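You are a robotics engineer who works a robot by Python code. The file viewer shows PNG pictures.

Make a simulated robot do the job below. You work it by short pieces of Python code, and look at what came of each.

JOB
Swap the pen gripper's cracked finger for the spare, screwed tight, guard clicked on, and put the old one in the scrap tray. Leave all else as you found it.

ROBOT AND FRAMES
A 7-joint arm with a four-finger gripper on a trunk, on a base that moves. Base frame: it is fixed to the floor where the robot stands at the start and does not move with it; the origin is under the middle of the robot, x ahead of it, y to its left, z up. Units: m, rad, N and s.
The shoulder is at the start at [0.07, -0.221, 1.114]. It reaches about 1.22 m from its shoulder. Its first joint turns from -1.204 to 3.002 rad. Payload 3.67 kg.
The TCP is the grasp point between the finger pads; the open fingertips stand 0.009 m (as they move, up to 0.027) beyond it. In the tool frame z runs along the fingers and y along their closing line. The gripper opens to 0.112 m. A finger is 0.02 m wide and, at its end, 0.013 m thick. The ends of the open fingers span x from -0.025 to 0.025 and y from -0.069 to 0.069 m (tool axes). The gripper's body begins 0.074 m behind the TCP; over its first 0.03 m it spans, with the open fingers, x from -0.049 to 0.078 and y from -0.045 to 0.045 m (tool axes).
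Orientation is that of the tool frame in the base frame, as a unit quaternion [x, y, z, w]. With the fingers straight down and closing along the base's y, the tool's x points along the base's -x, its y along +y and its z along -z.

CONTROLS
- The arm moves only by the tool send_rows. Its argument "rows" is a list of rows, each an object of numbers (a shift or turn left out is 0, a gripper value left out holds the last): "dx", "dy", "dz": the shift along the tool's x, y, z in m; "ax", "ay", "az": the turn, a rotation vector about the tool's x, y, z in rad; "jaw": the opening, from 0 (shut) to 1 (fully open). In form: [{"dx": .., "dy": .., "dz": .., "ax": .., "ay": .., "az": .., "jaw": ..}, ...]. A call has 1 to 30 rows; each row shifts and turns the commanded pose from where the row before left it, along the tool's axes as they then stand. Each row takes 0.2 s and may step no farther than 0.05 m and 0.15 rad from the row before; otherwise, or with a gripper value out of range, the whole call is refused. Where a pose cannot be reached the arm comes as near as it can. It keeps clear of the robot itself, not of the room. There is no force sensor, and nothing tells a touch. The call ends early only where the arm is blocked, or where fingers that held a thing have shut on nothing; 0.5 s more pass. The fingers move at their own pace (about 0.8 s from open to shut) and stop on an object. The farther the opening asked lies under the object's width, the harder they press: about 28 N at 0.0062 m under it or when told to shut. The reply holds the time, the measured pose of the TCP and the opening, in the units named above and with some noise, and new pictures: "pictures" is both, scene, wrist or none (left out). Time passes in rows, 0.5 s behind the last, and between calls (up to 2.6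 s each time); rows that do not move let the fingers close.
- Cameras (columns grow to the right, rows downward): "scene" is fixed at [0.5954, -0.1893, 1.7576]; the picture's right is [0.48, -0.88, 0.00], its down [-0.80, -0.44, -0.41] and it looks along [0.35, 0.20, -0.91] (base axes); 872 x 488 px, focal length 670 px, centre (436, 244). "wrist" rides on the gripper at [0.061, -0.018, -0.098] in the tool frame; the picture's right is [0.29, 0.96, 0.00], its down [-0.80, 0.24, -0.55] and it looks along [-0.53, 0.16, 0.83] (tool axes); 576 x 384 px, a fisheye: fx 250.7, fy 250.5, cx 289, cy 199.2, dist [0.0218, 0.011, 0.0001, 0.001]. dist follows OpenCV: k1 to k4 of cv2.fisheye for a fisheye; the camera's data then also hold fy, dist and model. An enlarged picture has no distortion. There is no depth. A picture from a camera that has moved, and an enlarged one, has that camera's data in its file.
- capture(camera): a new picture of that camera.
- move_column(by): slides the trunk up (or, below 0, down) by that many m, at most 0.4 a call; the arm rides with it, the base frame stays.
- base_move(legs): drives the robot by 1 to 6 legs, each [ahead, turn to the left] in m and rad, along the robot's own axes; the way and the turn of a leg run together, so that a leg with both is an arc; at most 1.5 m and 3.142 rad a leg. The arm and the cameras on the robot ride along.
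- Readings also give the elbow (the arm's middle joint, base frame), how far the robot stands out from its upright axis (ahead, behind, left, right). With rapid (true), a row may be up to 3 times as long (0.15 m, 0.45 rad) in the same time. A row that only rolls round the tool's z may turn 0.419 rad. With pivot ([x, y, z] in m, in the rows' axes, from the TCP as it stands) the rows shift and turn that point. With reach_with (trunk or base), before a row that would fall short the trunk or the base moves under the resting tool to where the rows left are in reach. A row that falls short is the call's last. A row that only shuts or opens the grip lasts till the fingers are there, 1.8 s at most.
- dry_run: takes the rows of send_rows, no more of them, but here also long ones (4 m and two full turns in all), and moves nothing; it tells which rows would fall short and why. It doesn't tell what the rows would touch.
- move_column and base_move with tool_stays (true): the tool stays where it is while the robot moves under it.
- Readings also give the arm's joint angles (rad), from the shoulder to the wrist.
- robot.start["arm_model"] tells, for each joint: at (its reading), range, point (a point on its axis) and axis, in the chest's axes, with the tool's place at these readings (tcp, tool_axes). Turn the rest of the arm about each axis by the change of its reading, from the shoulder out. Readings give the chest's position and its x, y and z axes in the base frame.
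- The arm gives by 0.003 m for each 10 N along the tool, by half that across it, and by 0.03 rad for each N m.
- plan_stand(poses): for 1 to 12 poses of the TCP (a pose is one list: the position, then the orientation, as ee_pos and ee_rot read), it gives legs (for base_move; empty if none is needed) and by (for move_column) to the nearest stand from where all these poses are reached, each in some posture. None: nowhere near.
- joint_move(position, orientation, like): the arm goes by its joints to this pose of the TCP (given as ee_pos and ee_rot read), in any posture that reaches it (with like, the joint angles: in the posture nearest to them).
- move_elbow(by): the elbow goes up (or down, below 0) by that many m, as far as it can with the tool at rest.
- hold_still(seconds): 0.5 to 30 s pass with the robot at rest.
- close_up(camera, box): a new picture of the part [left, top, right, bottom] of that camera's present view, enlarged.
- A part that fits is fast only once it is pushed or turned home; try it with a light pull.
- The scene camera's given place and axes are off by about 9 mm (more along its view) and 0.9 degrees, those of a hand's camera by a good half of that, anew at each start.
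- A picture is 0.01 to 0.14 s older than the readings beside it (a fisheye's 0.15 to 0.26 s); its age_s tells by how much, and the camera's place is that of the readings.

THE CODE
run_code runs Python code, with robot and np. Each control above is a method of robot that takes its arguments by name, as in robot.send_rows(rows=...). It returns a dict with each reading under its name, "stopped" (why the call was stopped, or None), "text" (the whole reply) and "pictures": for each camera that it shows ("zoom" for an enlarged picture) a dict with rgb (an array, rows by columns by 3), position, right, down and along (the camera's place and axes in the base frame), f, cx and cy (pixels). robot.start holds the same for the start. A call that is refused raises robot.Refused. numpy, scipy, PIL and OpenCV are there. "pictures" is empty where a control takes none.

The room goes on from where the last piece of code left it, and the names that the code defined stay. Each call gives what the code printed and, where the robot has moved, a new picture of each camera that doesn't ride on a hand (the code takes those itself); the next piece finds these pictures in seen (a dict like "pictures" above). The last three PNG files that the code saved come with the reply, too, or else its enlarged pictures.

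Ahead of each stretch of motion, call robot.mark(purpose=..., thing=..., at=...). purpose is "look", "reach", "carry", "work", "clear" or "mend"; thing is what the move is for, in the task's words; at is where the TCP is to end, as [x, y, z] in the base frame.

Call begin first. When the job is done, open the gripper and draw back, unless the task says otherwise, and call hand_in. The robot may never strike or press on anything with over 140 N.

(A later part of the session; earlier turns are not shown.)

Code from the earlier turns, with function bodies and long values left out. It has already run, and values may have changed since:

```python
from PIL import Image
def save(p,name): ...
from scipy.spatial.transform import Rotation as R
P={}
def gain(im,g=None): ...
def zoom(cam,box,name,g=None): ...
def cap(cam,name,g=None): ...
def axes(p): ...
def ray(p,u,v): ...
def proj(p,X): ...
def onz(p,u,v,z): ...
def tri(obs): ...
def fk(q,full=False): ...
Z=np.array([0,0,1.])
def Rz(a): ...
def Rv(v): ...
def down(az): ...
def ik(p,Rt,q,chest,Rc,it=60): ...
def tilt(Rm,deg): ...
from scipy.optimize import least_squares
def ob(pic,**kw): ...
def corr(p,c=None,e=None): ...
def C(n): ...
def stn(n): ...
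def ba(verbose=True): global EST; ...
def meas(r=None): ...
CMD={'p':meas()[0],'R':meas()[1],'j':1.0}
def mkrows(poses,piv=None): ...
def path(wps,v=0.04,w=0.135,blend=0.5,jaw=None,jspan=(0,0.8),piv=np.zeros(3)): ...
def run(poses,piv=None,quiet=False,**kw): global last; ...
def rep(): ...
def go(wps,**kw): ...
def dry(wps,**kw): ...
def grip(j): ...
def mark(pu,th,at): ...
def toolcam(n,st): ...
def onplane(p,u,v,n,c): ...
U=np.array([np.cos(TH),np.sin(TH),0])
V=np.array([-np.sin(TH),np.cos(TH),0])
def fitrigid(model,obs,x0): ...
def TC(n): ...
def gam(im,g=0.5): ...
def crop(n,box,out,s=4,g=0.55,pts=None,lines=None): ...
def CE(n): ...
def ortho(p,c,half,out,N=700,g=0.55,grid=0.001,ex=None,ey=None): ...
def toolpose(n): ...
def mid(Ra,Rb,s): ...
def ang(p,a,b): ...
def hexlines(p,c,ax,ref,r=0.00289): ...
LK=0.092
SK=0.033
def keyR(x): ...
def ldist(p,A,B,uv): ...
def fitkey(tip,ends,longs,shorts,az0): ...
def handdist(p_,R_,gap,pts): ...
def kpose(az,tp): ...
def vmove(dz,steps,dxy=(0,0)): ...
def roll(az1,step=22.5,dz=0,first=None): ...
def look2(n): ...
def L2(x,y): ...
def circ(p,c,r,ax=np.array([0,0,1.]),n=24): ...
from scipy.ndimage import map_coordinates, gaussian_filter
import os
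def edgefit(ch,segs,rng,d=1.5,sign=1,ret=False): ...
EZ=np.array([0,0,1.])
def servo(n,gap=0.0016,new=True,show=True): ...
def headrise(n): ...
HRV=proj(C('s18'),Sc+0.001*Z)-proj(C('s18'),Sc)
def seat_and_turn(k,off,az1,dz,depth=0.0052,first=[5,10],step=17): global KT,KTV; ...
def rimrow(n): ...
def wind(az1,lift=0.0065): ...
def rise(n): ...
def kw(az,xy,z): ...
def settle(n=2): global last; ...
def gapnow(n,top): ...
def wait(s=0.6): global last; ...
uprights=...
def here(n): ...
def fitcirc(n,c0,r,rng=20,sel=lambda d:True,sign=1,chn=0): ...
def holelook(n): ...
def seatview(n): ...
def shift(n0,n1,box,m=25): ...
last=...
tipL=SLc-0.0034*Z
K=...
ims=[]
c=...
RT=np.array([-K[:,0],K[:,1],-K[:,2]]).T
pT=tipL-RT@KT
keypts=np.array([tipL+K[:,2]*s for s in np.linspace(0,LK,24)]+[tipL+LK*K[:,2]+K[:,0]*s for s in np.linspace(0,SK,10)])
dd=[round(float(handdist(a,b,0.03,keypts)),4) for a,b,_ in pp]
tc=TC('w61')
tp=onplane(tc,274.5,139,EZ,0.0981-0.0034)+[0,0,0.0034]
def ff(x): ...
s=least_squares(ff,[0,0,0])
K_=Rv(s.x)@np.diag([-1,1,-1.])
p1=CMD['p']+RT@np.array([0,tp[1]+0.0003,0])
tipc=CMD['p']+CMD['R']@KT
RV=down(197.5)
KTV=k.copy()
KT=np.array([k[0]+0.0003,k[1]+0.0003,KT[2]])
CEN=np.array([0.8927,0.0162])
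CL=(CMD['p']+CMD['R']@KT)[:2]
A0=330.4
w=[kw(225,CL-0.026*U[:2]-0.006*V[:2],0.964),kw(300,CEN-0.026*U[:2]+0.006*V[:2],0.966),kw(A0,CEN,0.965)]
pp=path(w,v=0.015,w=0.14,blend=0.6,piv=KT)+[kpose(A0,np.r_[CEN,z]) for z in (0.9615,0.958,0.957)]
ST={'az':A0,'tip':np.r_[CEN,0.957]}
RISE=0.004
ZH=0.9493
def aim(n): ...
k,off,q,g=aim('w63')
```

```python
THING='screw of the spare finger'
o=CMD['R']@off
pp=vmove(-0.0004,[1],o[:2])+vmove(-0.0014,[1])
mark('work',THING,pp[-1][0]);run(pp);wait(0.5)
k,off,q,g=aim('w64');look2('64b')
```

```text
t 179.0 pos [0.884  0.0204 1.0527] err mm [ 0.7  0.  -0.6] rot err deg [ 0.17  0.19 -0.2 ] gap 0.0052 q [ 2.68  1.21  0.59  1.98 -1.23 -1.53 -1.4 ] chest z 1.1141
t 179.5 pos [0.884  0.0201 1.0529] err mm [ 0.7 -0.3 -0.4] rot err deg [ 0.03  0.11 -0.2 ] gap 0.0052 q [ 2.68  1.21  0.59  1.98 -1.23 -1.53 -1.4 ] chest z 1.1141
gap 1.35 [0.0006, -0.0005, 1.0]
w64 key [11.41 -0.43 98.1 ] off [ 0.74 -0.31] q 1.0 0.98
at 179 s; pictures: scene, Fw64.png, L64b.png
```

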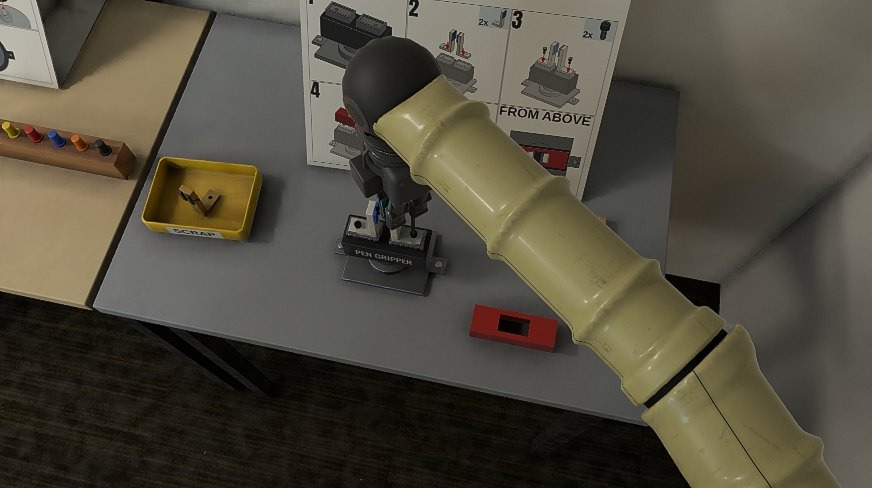

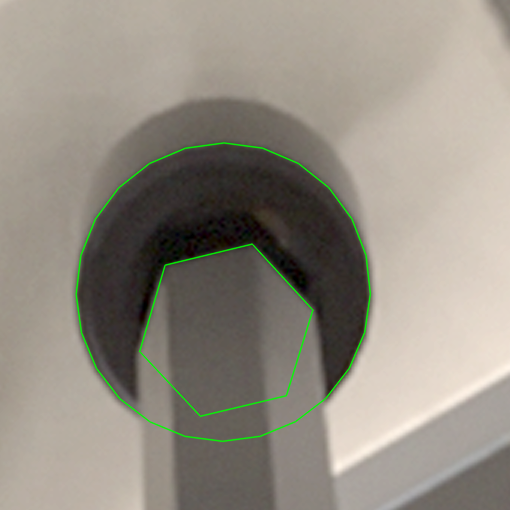

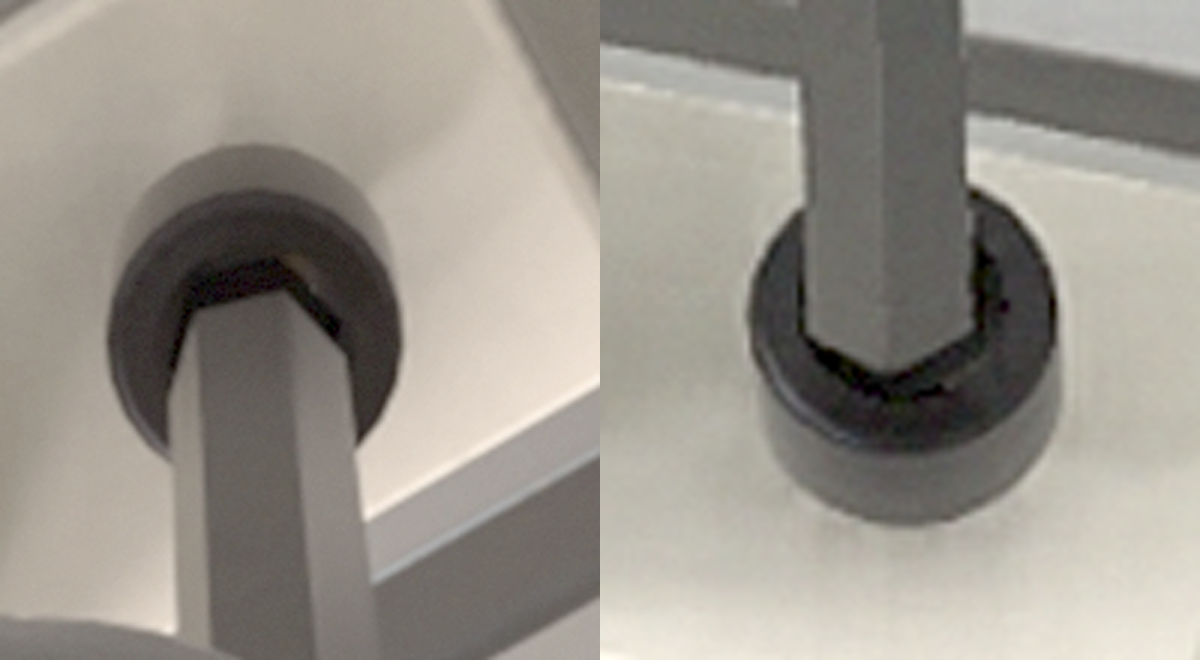

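```python
o=CMD['R']@np.array([0.00062,-0.00015,0])
pp=vmove(-0.0002,[1],o[:2])+vmove(-0.0055,[0.25,0.6,1])
mark('work',THING,pp[-1][0]);run(pp);wait(0.5);look2('65');print(gapnow('w65',ZH+RISE),ST)
```

```text
t 180.6 pos [0.8832 0.0204 1.047 ] err mm [-0.7  0.2 -0.6] rot err deg [ 0.17  0.19 -0.2 ] gap 0.0052 q [ 2.67  1.22  0.59  1.99 -1.24 -1.52 -1.4 ] chest z 1.1142
t 181.1 pos [0.8832 0.0204 1.047 ] err mm [-0.7  0.2 -0.6] rot err deg [ 0.17  0.19 -0.2 ] gap 0.0052 q [ 2.67  1.22  0.59  1.99 -1.24 -1.52 -1.4 ] chest z 1.1141
-0.0038463502516892234 {'az': 330.4, 'tip': array([0.8942, 0.0146, 0.9495])}
at 181 s; pictures: scene, L65.png
```

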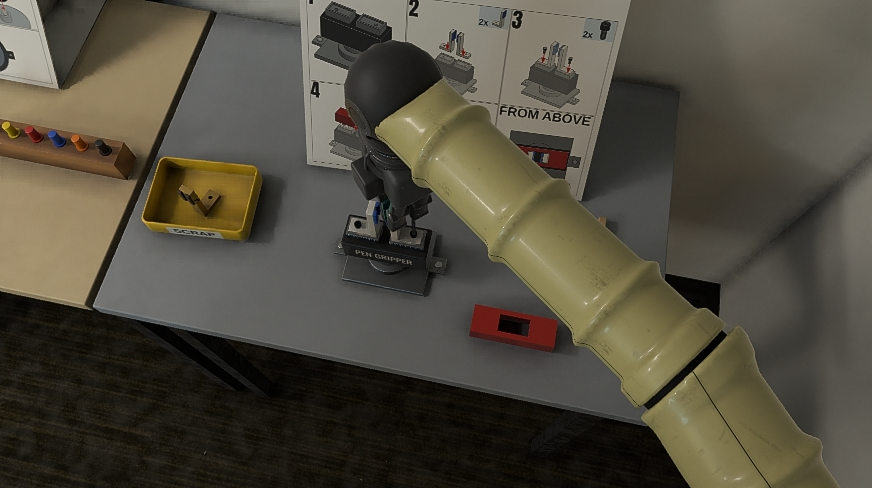

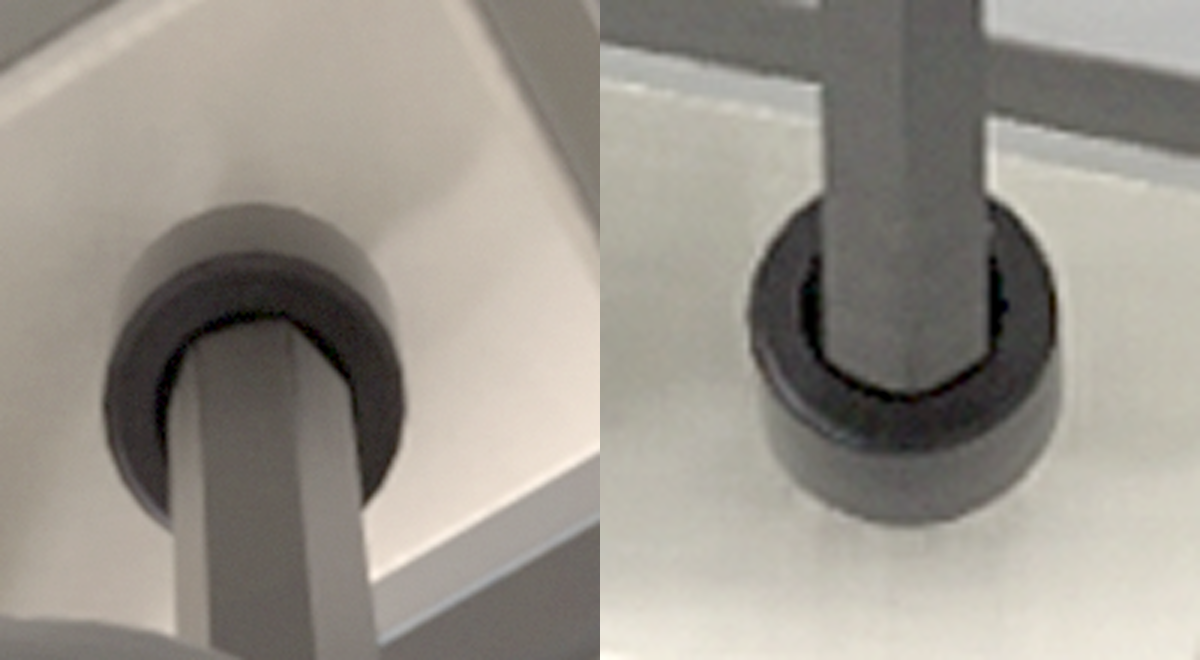

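```python
INSXY=ST['tip'][:2].copy();CEN=np.array([0.8932,0.0155])
def stroke(az1,dz,press=0.001,step=17,first=[5,10]):
    d=np.r_[CEN-ST['tip'][:2],-press];pp=roll(az1,step=step,dz=dz,first=first)
    pp=[(p+d*[min(1,(i+1)/6)]*1 if False else p+d*np.array([min(1,(i+1)/6),min(1,(i+1)/6),min(1,(i+1)/2)]),Rm,j) for i,(p,Rm,j) in enumerate(pp)]
    ST['tip']=ST['tip']+d;return pp
pp=stroke(A0-305,-0.00085)
mark('work',THING,pp[-1][0]);run(pp,piv=KT,rapid=True);look2('66');print(gapnow('w66',ZH+RISE-0.00083),ST)
def wind2(hoverz):
    pp=vmove(0.0105,[0.4,0.85,1])+roll(A0,step=19)
    d=INSXY-ST['tip'][:2];n=len(pp)-3
    pp=[(p+np.r_[d,0]*max(0,(i-2)/n),Rm,j) for i,(p,Rm,j) in enumerate(pp)];ST['tip'][:2]=INSXY
    pp+=vmove(hoverz-ST['tip'][2],[0.6,1])
    mark('work',THING,pp[-1][0]);run(pp,piv=KT,rapid=True);wait(1.0)
RISE-=0.00083
wind2(ZH+RISE+0.0028)
k,off,q,g=aim('w67');look2('67b')
```

```text
t 186.1 pos [0.882  0.0094 1.0467] err mm [-0.7 -0.9  0.9] rot err deg [0.22 0.05 0.01] gap 0.0052 q [ 2.84  0.24 -0.36  2.   -0.15 -0.78  3.02] chest z 1.114
-0.003789790359616352 {'az': 25.399999999999977, 'tip': array([0.8932, 0.0155, 0.9477])}
t 190.8 pos [0.8836 0.0196 1.0535] err mm [-0.3 -0.6  0.1] rot err deg [-0.14 -0.08 -0.31] gap 0.0052 q [ 2.7   1.2   0.56  1.99 -1.23 -1.52 -1.4 ] chest z 1.1152
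t 191.8 pos [0.8836 0.0198 1.0535] err mm [-0.3 -0.4  0.1] rot err deg [-0.14 -0.08 -0.42] gap 0.0052 q [ 2.7   1.2   0.56  1.99 -1.23 -1.52 -1.4 ] chest z 1.1151
gap 3.07 [0.0006, -0.0005, 1.0]
w67 key [12.99 -0.45 98.1 ] off [-2.35 -0.72] q 0.95 0.9
at 192 s; pictures: scene, L66.png, Fw67.png, L67b.png
```

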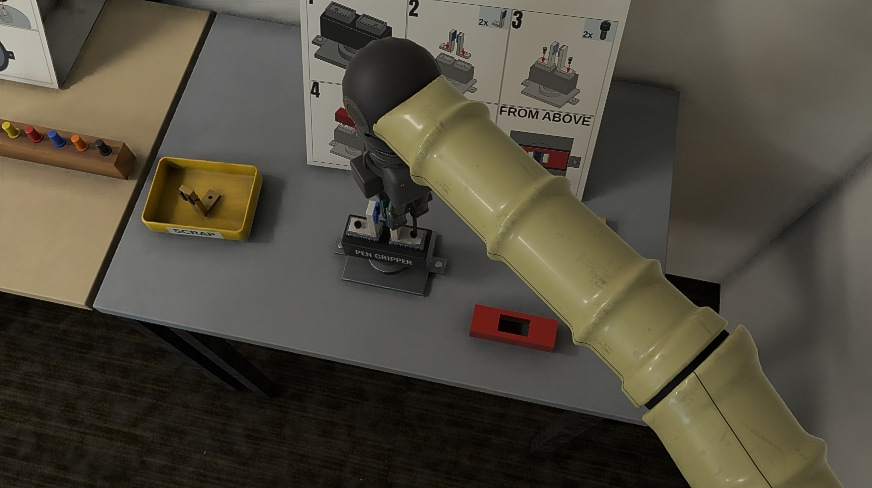

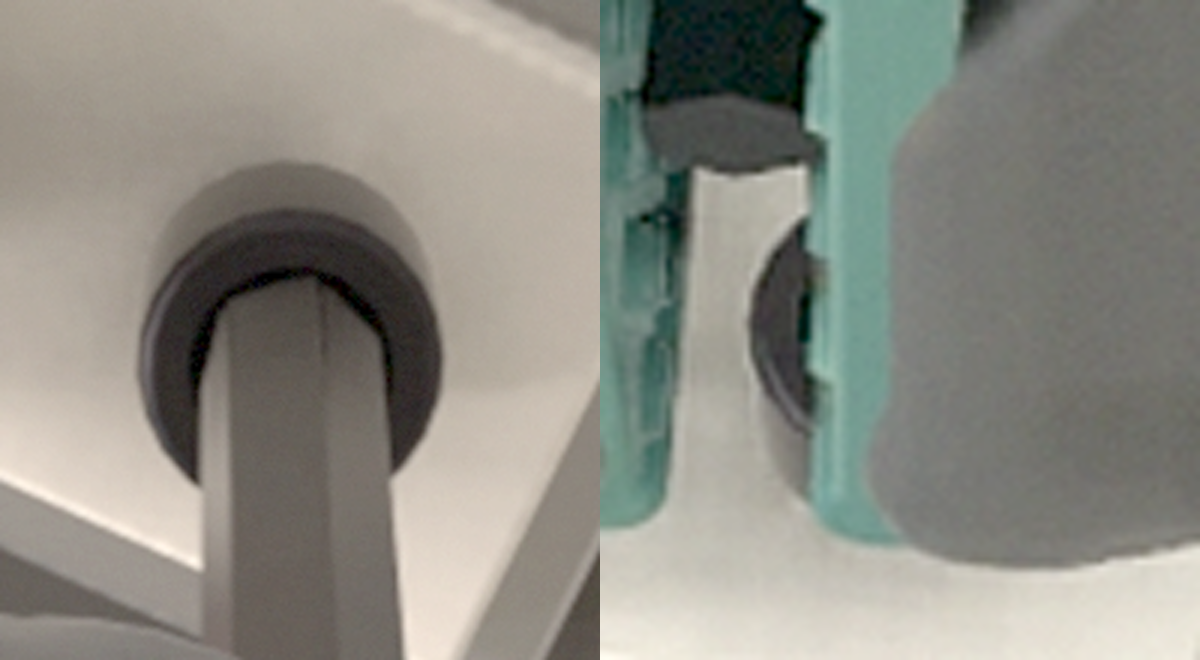

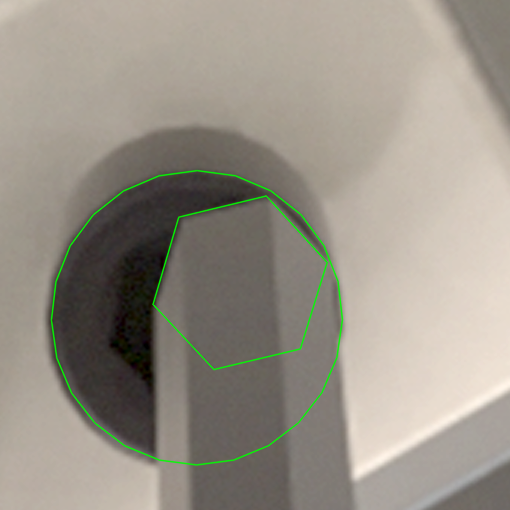

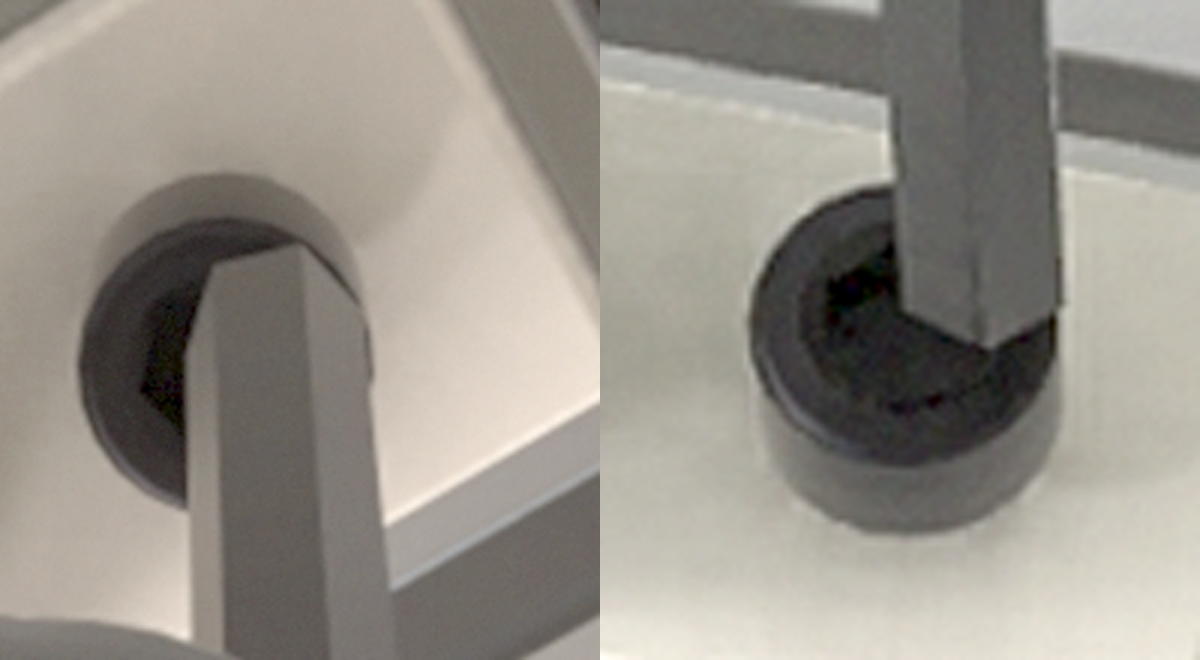

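```python
def rise2(n,ref='s65'):
    f=lambda m:gaussian_filter(np.log(P[m]['rgb'][...,0].astype(np.float32)+8),0.8)
    a,b=f(ref),f(n);yy,xx=np.mgrid[280:308,410:474];yy,xx=yy.ravel(),xx.ravel()
    hs=np.arange(-6,2,0.02);c=[np.corrcoef(a[yy,xx],map_coordinates(b,[yy+h*HRV[1],xx+h*HRV[0]],order=1))[0,1] for h in hs]
    h=hs[np.argmax(c)]+4.0;print(n,'rise mm',round(h,2),round(max(c),3));return h
rise2('s67b')
def seat(k,off,g,n):
    global KT,KTV,INSXY
    KTV=k.copy();KT=np.array([k[0]-0.0002,k[1]+0.0003,KT[2]]);ST['tip']=CMD['p']+CMD['R']@KT
    mark('work',THING,CMD['p']-(g+0.0036)*Z)
    if np.linalg.norm(off)>0.0009:
        o=CMD['R']@off;dz=max(0.0004,g-0.0015)
        run(vmove(-0.25*dz,[1],o[:2])+vmove(-0.75*dz,[1]),quiet=True);wait(0.5)
        k,off,q,g=aim('w'+n+'a');assert q>0.7 and np.linalg.norm(off)<0.0015
    o=CMD['R']@off*0.8
    run(vmove(-0.0002,[1],o[:2])+vmove(-(g+0.0042),[0.25,0.6,1]));look2(n)
    g=gapnow('w'+n,ZH+RISE);print('depth',g);INSXY=ST['tip'][:2].copy();return g<-0.0022
assert seat(k,off,g,'68')
pp=stroke(A0-305,-0.00085,press=0.0005)
mark('work',THING,pp[-1][0]);run(pp,piv=KT,rapid=True);RISE-=0.00083
wind2(ZH+RISE+0.0028)
k,off,q,g=aim('w69');look2('69b');rise2('s69b');
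```

```text
s67b rise mm 3.14 0.995
t 193.1 pos [0.8814 0.0214 1.0528] err mm [-0.8 -0.6  1. ] rot err deg [-0.14 -0.08 -0.42] gap 0.0052 q [ 2.7   1.2   0.56  1.99 -1.23 -1.52 -1.4 ] chest z 1.1151
gap 1.87 [0.0006, -0.0005, 1.0]
w68a key [13.01 -0.33 98.1 ] off [ 0.99 -0.06] q 1.0 0.98
t 194.3 pos [0.884  0.0223 1.0469] err mm [1.1 0.6 1.4] rot err deg [0.31 0.27 0.05] gap 0.0052 q [ 2.69  1.2   0.56  1.99 -1.23 -1.51 -1.41] chest z 1.1139
depth -0.0035878203617681903
t 199.1 pos [0.8809 0.0092 1.0462] err mm [-0.8 -0.7  2. ] rot err deg [0.11 0.03 0.03] gap 0.0052 q [ 2.84  0.23 -0.36  2.   -0.14 -0.78  3.02] chest z 1.1139
t 204.0 pos [0.8831 0.0213 1.0545] err mm [ 0.2 -0.4  2. ] rot err deg [ 0.06  0.22 -0.31] gap 0.0052 q [ 2.74  1.18  0.51  1.99 -1.21 -1.49 -1.42] chest z 1.1155
t 205.0 pos [0.8828 0.0216 1.0549] err mm [-0.1 -0.1  2.4] rot err deg [ 0.03  0.11 -0.31] gap 0.0052 q [ 2.74  1.18  0.51  1.99 -1.21 -1.49 -1.42] chest z 1.1154
gap 4.66 [0.0006, -0.0005, 1.0]
w69 key [13.26 -0.35 98.1 ] off [-0.54  0.07] q 1.0 0.99
s69b rise mm 2.36 0.993
at 205 s; pictures: scene, L68.png, Fw69.png, L69b.png
```

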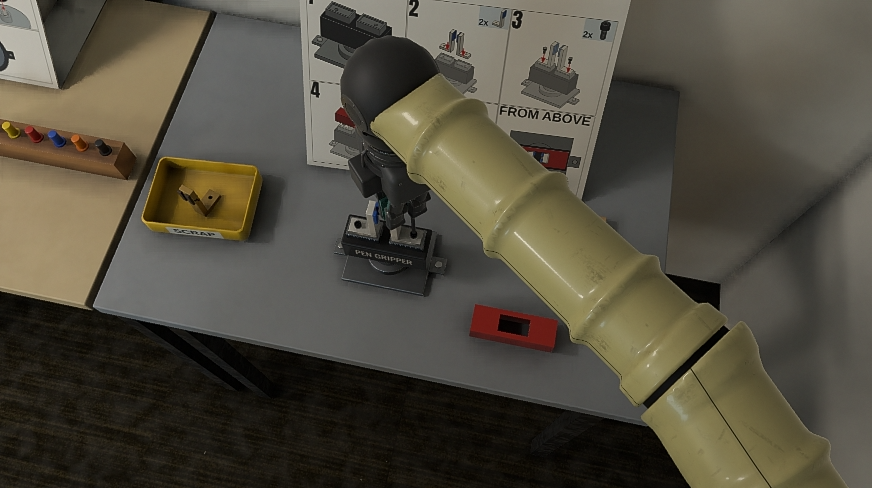

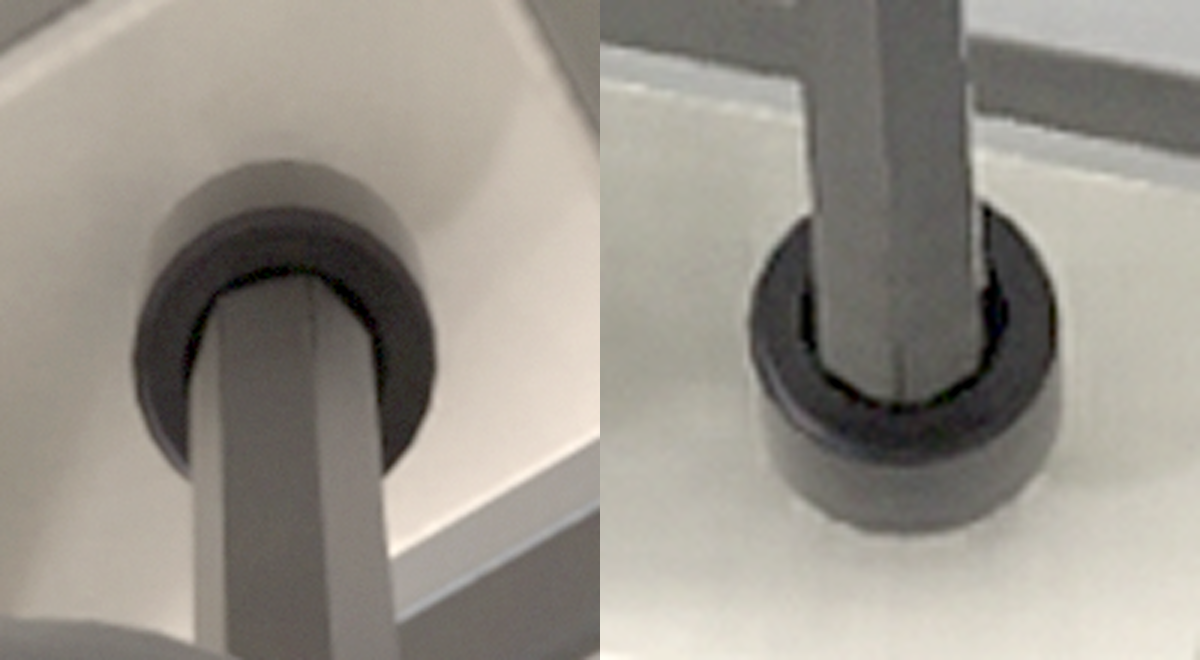

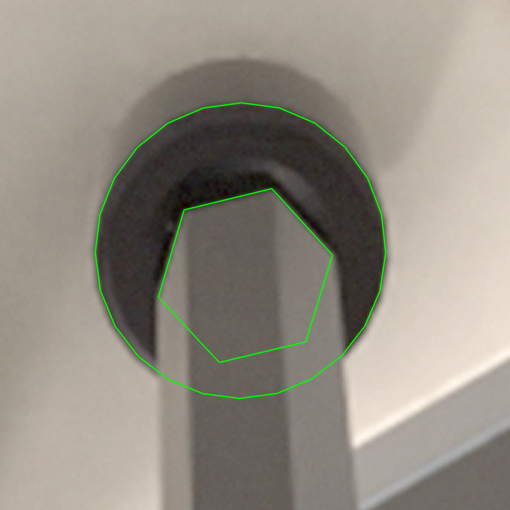

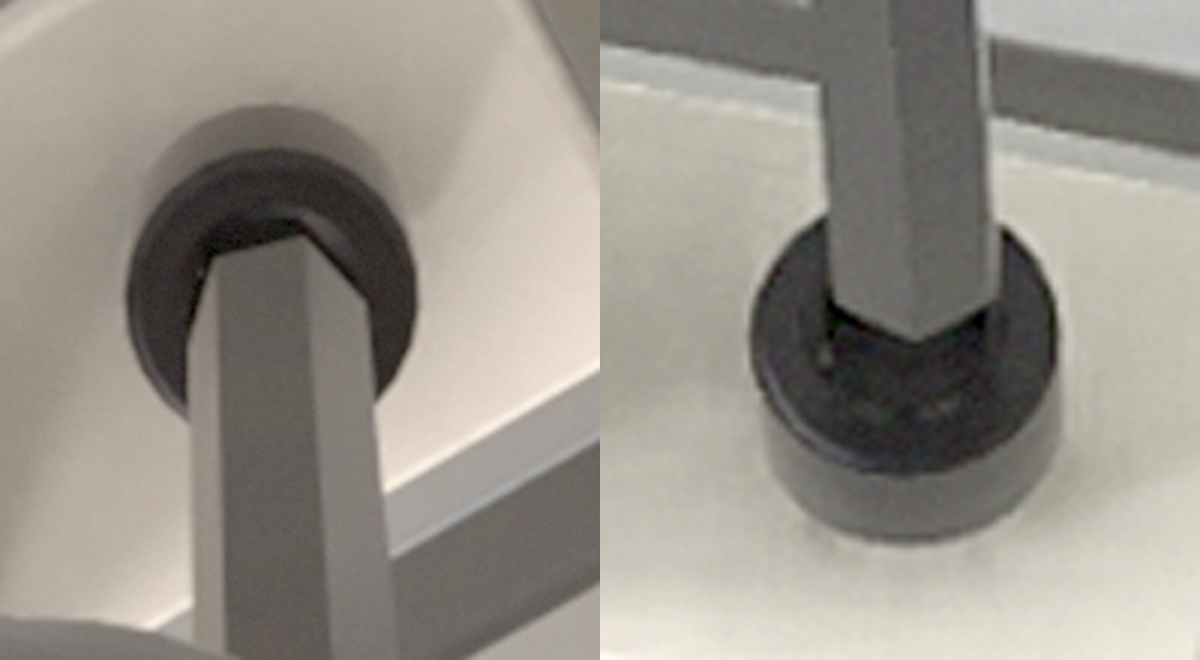

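```python
assert seat(k,off,g,'70')
pp=stroke(A0-305,-0.00085,press=0.0005)
mark('work',THING,pp[-1][0]);run(pp,piv=KT,rapid=True);RISE-=0.00083
wind2(ZH+RISE+0.0018)
k,off,q,g=aim('w71');look2('71b');rise2('s71b');
```

```text
t 205.9 pos [0.8819 0.0223 1.0459] err mm [-0.6  0.5  2.4] rot err deg [-0.06 -0.22 -0.06] gap 0.0052 q [ 2.73  1.18  0.5   2.   -1.22 -1.48 -1.41] chest z 1.1155
depth -0.0035635518913850195
t 210.6 pos [0.8815 0.0092 1.0438] err mm [ 0.1 -0.7  1.7] rot err deg [ 0.22  0.05 -0.11] gap 0.0052 q [ 2.84  0.23 -0.36  2.   -0.13 -0.78  3.01] chest z 1.1138
t 215.6 pos [0.8818 0.0218 1.0522] err mm [-0.7 -0.   1.5] rot err deg [ 0.22 -0.06 -0.06] gap 0.0052 q [ 2.74  1.18  0.51  1.99 -1.21 -1.49 -1.41] chest z 1.1139
t 216.6 pos [0.8814 0.0222 1.0522] err mm [-1.1  0.4  1.5] rot err deg [ 0.22 -0.06 -0.17] gap 0.0052 q [ 2.74  1.18  0.51  1.99 -1.21 -1.49 -1.41] chest z 1.1139
gap 3.23 [0.0006, -0.0005, 1.0]
w71 key [13.81 -0.32 98.1 ] off [ 0.15 -0.8 ] q 1.0 0.98
s71b rise mm 1.6 0.991
at 217 s; pictures: scene, L70.png, Fw71.png, L71b.png
```

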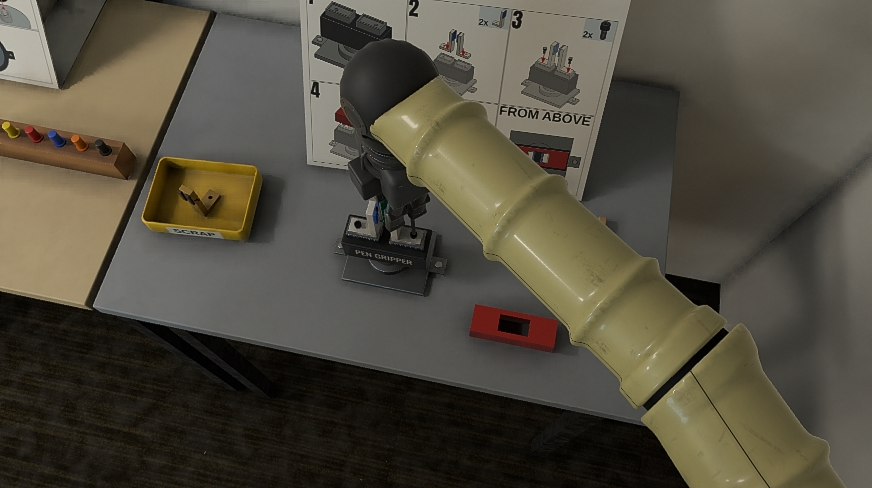

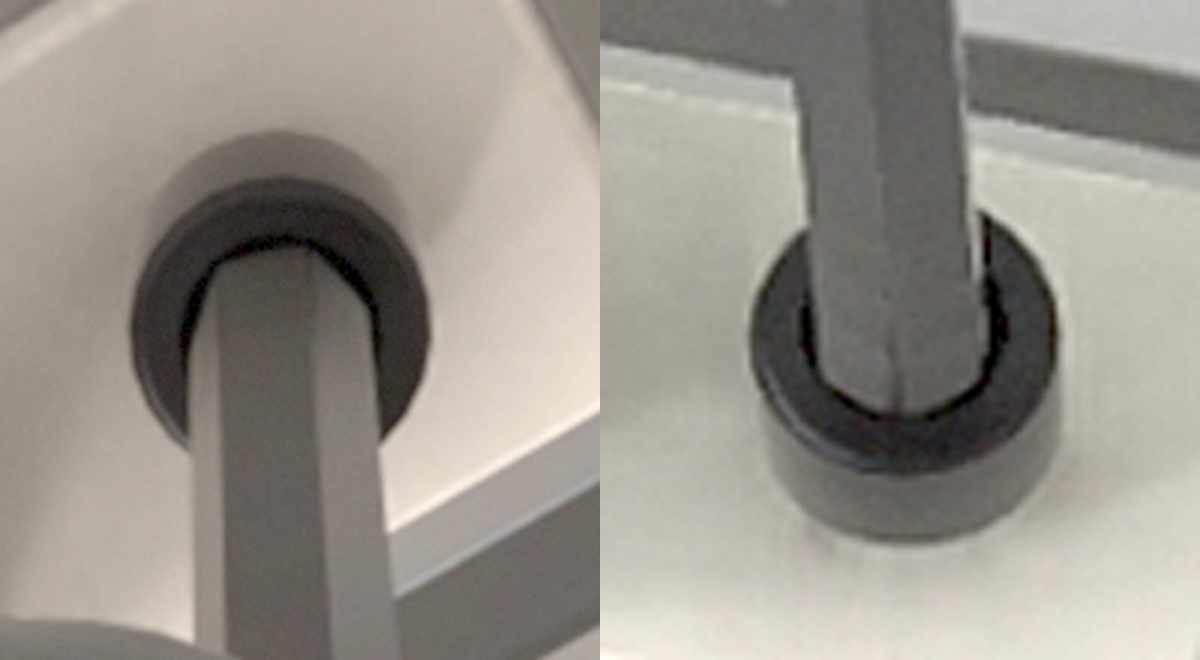

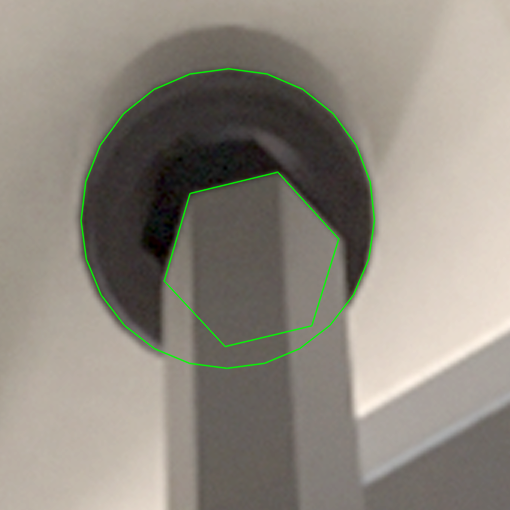

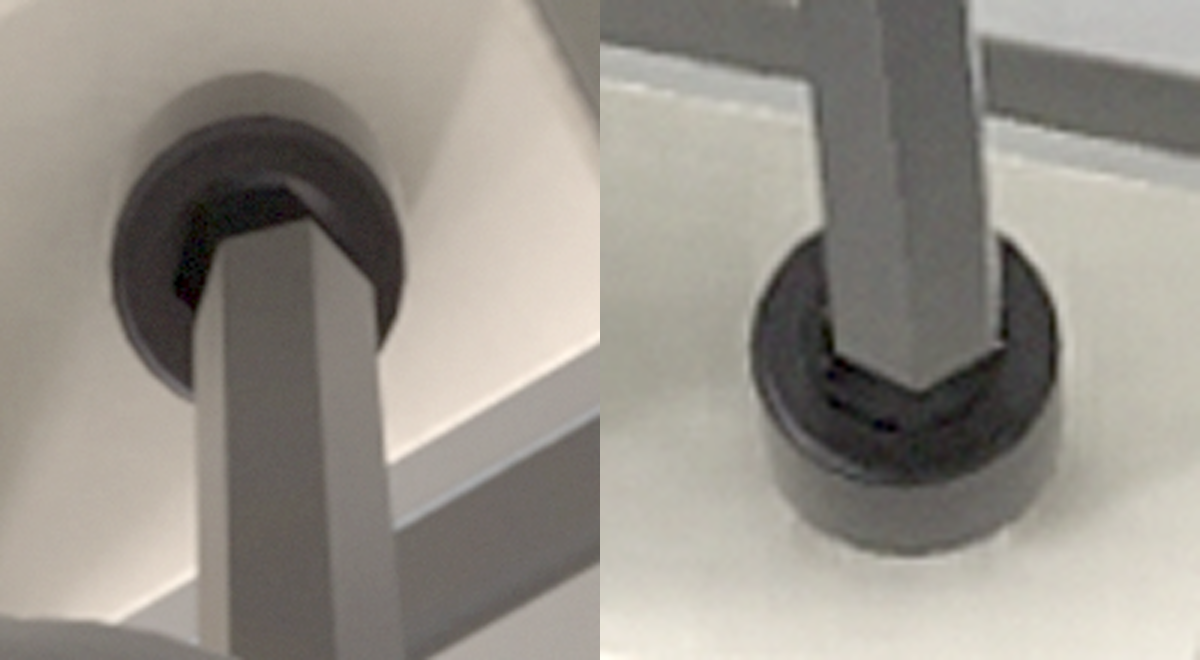

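```python
assert seat(k,off,g,'72')
KT=KT-[0.0004,0,0];ST['tip']=CMD['p']+CMD['R']@KT;INSXY=ST['tip'][:2].copy()
pp=stroke(A0-305,-0.00085,press=0.0003)
mark('work',THING,pp[-1][0]);run(pp,piv=KT,rapid=True);RISE-=0.00083
wind2(ZH+RISE+0.0018)
k,off,q,g=aim('w73');look2('73b');rise2('s73b');
```

```text
t 217.6 pos [0.882  0.022  1.0453] err mm [-0.9 -0.3  2.2] rot err deg [ 0.25  0.05 -0.06] gap 0.0052 q [ 2.73  1.18  0.51  1.99 -1.22 -1.48 -1.41] chest z 1.1139
depth -0.004223685685879386
t 222.1 pos [0.8799 0.009  1.0448] err mm [-1.4 -0.8  2.9] rot err deg [0.   0.   0.03] gap 0.0052 q [ 2.84  0.23 -0.36  2.   -0.15 -0.78  3.02] chest z 1.1133
t 227.0 pos [0.8833 0.0213 1.0531] err mm [ 0.4 -1.   3.2] rot err deg [ 0.28  0.16 -0.06] gap 0.0052 q [ 2.75  1.17  0.49  1.99 -1.2  -1.48 -1.42] chest z 1.115
t 228.0 pos [0.8829 0.0217 1.0532] err mm [-0.  -0.6  3.3] rot err deg [ 0.28  0.16 -0.06] gap 0.0052 q [ 2.75  1.17  0.49  1.99 -1.2  -1.48 -1.42] chest z 1.1149
gap 5.06 [0.0006, -0.0005, 1.0]
w73 key [14.77 -0.29 98.1 ] off [-1.31  0.23] q 0.99 0.99
s73b rise mm 0.8 0.991
at 228 s; pictures: scene, L72.png, Fw73.png, L73b.png
```

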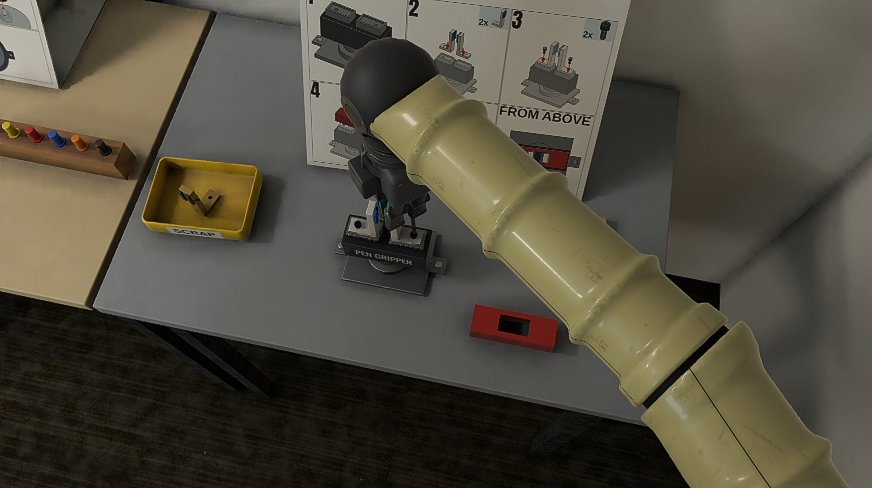

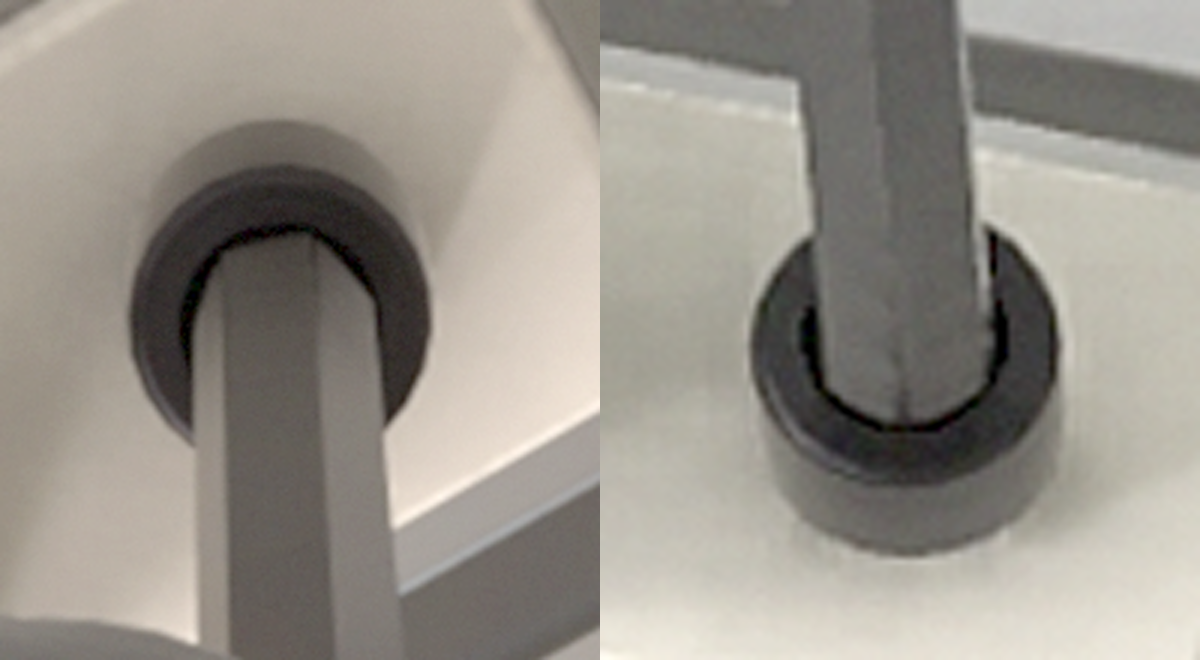

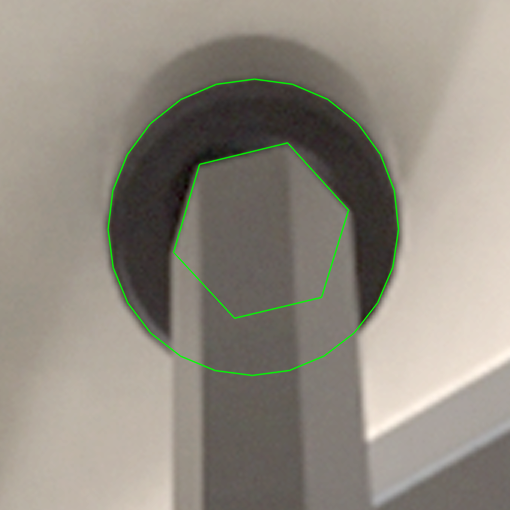

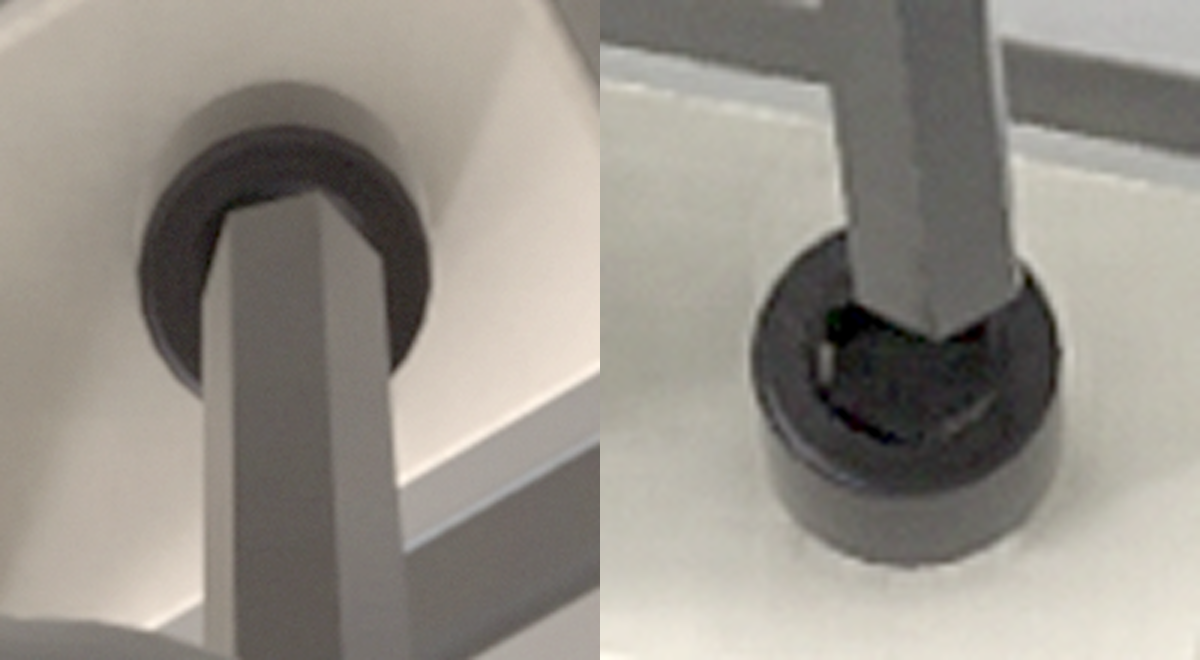

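```python
assert seat(k,off,g,'74')
PHI=1.4
def kpose(az,tp):
    Rm=tilt(down(az),-PHI);return (np.array(tp)-Rm@KT,Rm,None)
pp=stroke(115,-0.0006,press=-0.0003)
mark('work',THING,pp[-1][0]);run(pp,piv=KT,rapid=True)
def twist(n):
    zoom('wrist',[260,85,325,150],n);os.remove(n+'.png');e=[np.degrees(R.from_matrix(M@CMD['R'].T).as_rotvec())[2] for M in (meas()[1],toolpose(n)[1])]
    print('az',round(ST['az'],1),'yaw err',np.round(e,2),'gap',last['finger_gap'],'z',round(gapnow(n,ZH)*1e3,1),last['stopped']);return np.mean(e)
twist('w75');look2('75')
```

```text
t 229.4 pos [0.8817 0.0239 1.049 ] err mm [0.  1.1 2.7] rot err deg [ 0.28  0.16 -0.06] gap 0.0052 q [ 2.7   1.2   0.55  2.   -1.23 -1.5  -1.4 ] chest z 1.114
gap 0.29 [0.0006, -0.0004, 1.0]
w74a key [14.72 -0.31 98.1 ] off [0.48 0.14] q 1.0 0.99
t 230.4 pos [0.8799 0.021  1.0454] err mm [-2.1 -1.5  3.8] rot err deg [ 0.22 -0.06 -0.2 ] gap 0.0052 q [ 2.7   1.2   0.55  2.   -1.24 -1.5  -1.4 ] chest z 1.114
depth -0.003301539802291087
t 233.9 pos [0.8964 0.005  1.0443] err mm [-1.9  0.5  2.6] rot err deg [ 0.34 -0.45 -0.24] gap 0.0052 q [ 2.93  0.86  0.07  1.97 -0.99 -1.17  2.15] chest z 1.1143
az 115 yaw err [-0.24 -0.12] gap 0.0052 z -3.7 None
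at 234 s; pictures: scene, Fw74a.png, L74.png, L75.png
```

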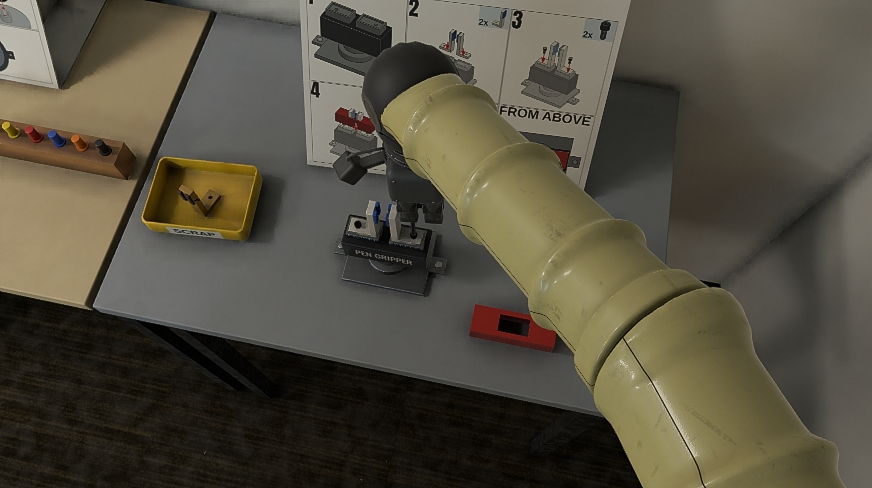

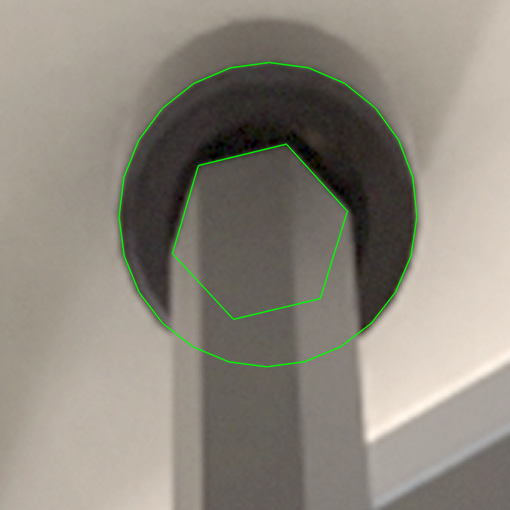

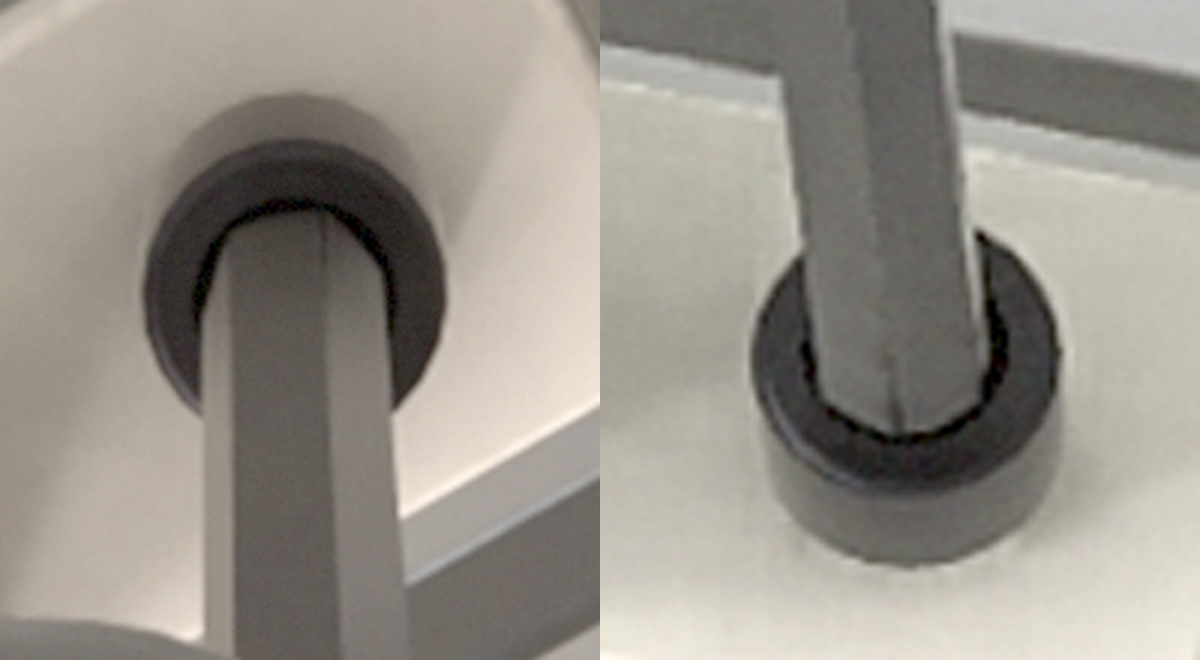

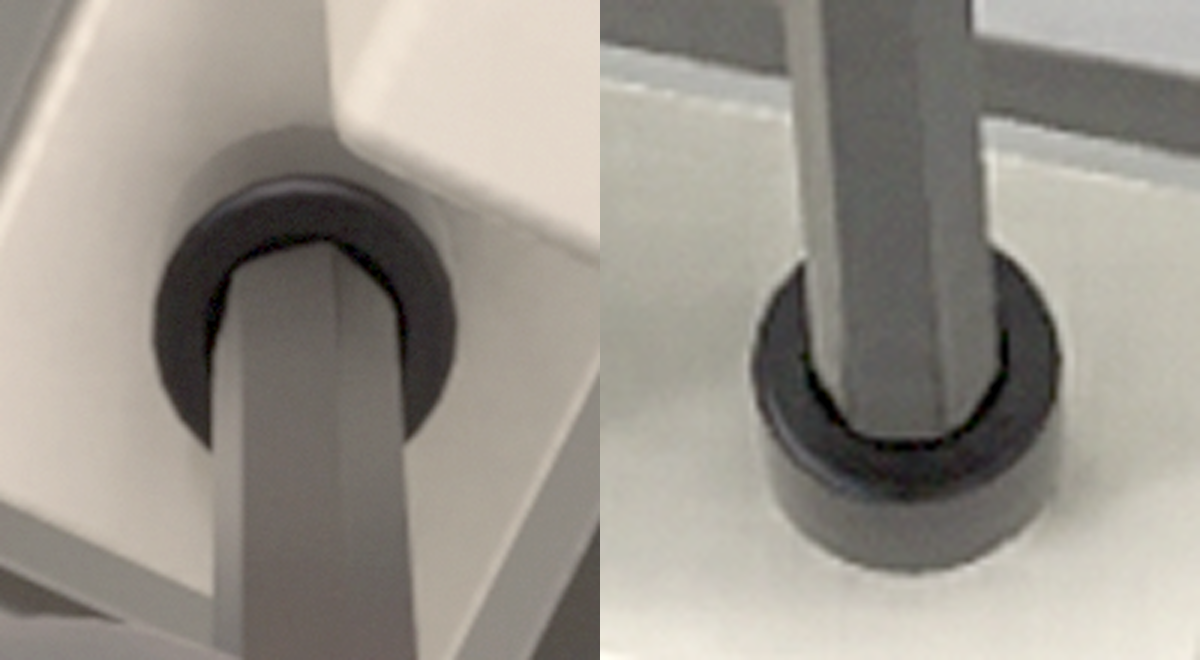

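```python
def step(d):
    ST['az']-=d;run([kpose(ST['az'],ST['tip'])],piv=KT,quiet=True)
mark('work',THING,kpose(70,ST['tip'])[0])
for i in range(14):
    step(6);e=twist('w76')
    if e>0.55 or last['finger_gap']>0.0058 or last['stopped']:break
look2('76');rep();zoom('wrist',[205,80,385,280],'w76w');
```

```text
az 109 yaw err [-0.03 -0.09] gap 0.0052 z -4.2 None
az 103 yaw err [-0.08 -0.11] gap 0.0052 z -3.6 None
az 97 yaw err [0.06 0.14] gap 0.0052 z -3.5 None
az 91 yaw err [0.29 0.27] gap 0.0052 z -3.1 None
az 85 yaw err [0.21 0.22] gap 0.0052 z -3.3 None
az 79 yaw err [0.29 0.38] gap 0.0052 z -4.3 None
az 73 yaw err [0.42 0.41] gap 0.0052 z -3.6 None
az 67 yaw err [0.41 0.47] gap 0.0052 z -4.4 None
az 61 yaw err [0.5 0.5] gap 0.0052 z -3.5 None
az 55 yaw err [0.79 0.77] gap 0.0052 z -3.3 None
t 240.2 pos [0.8868 0.0068 1.0441] err mm [0.6 1.3 2.4] rot err deg [0.47 0.27 0.79] gap 0.0052 q [ 2.9   0.47 -0.2   1.98 -0.53 -0.89  2.82] chest z 1.1145
at 240 s; pictures: scene, L76.png, w76w.png
```

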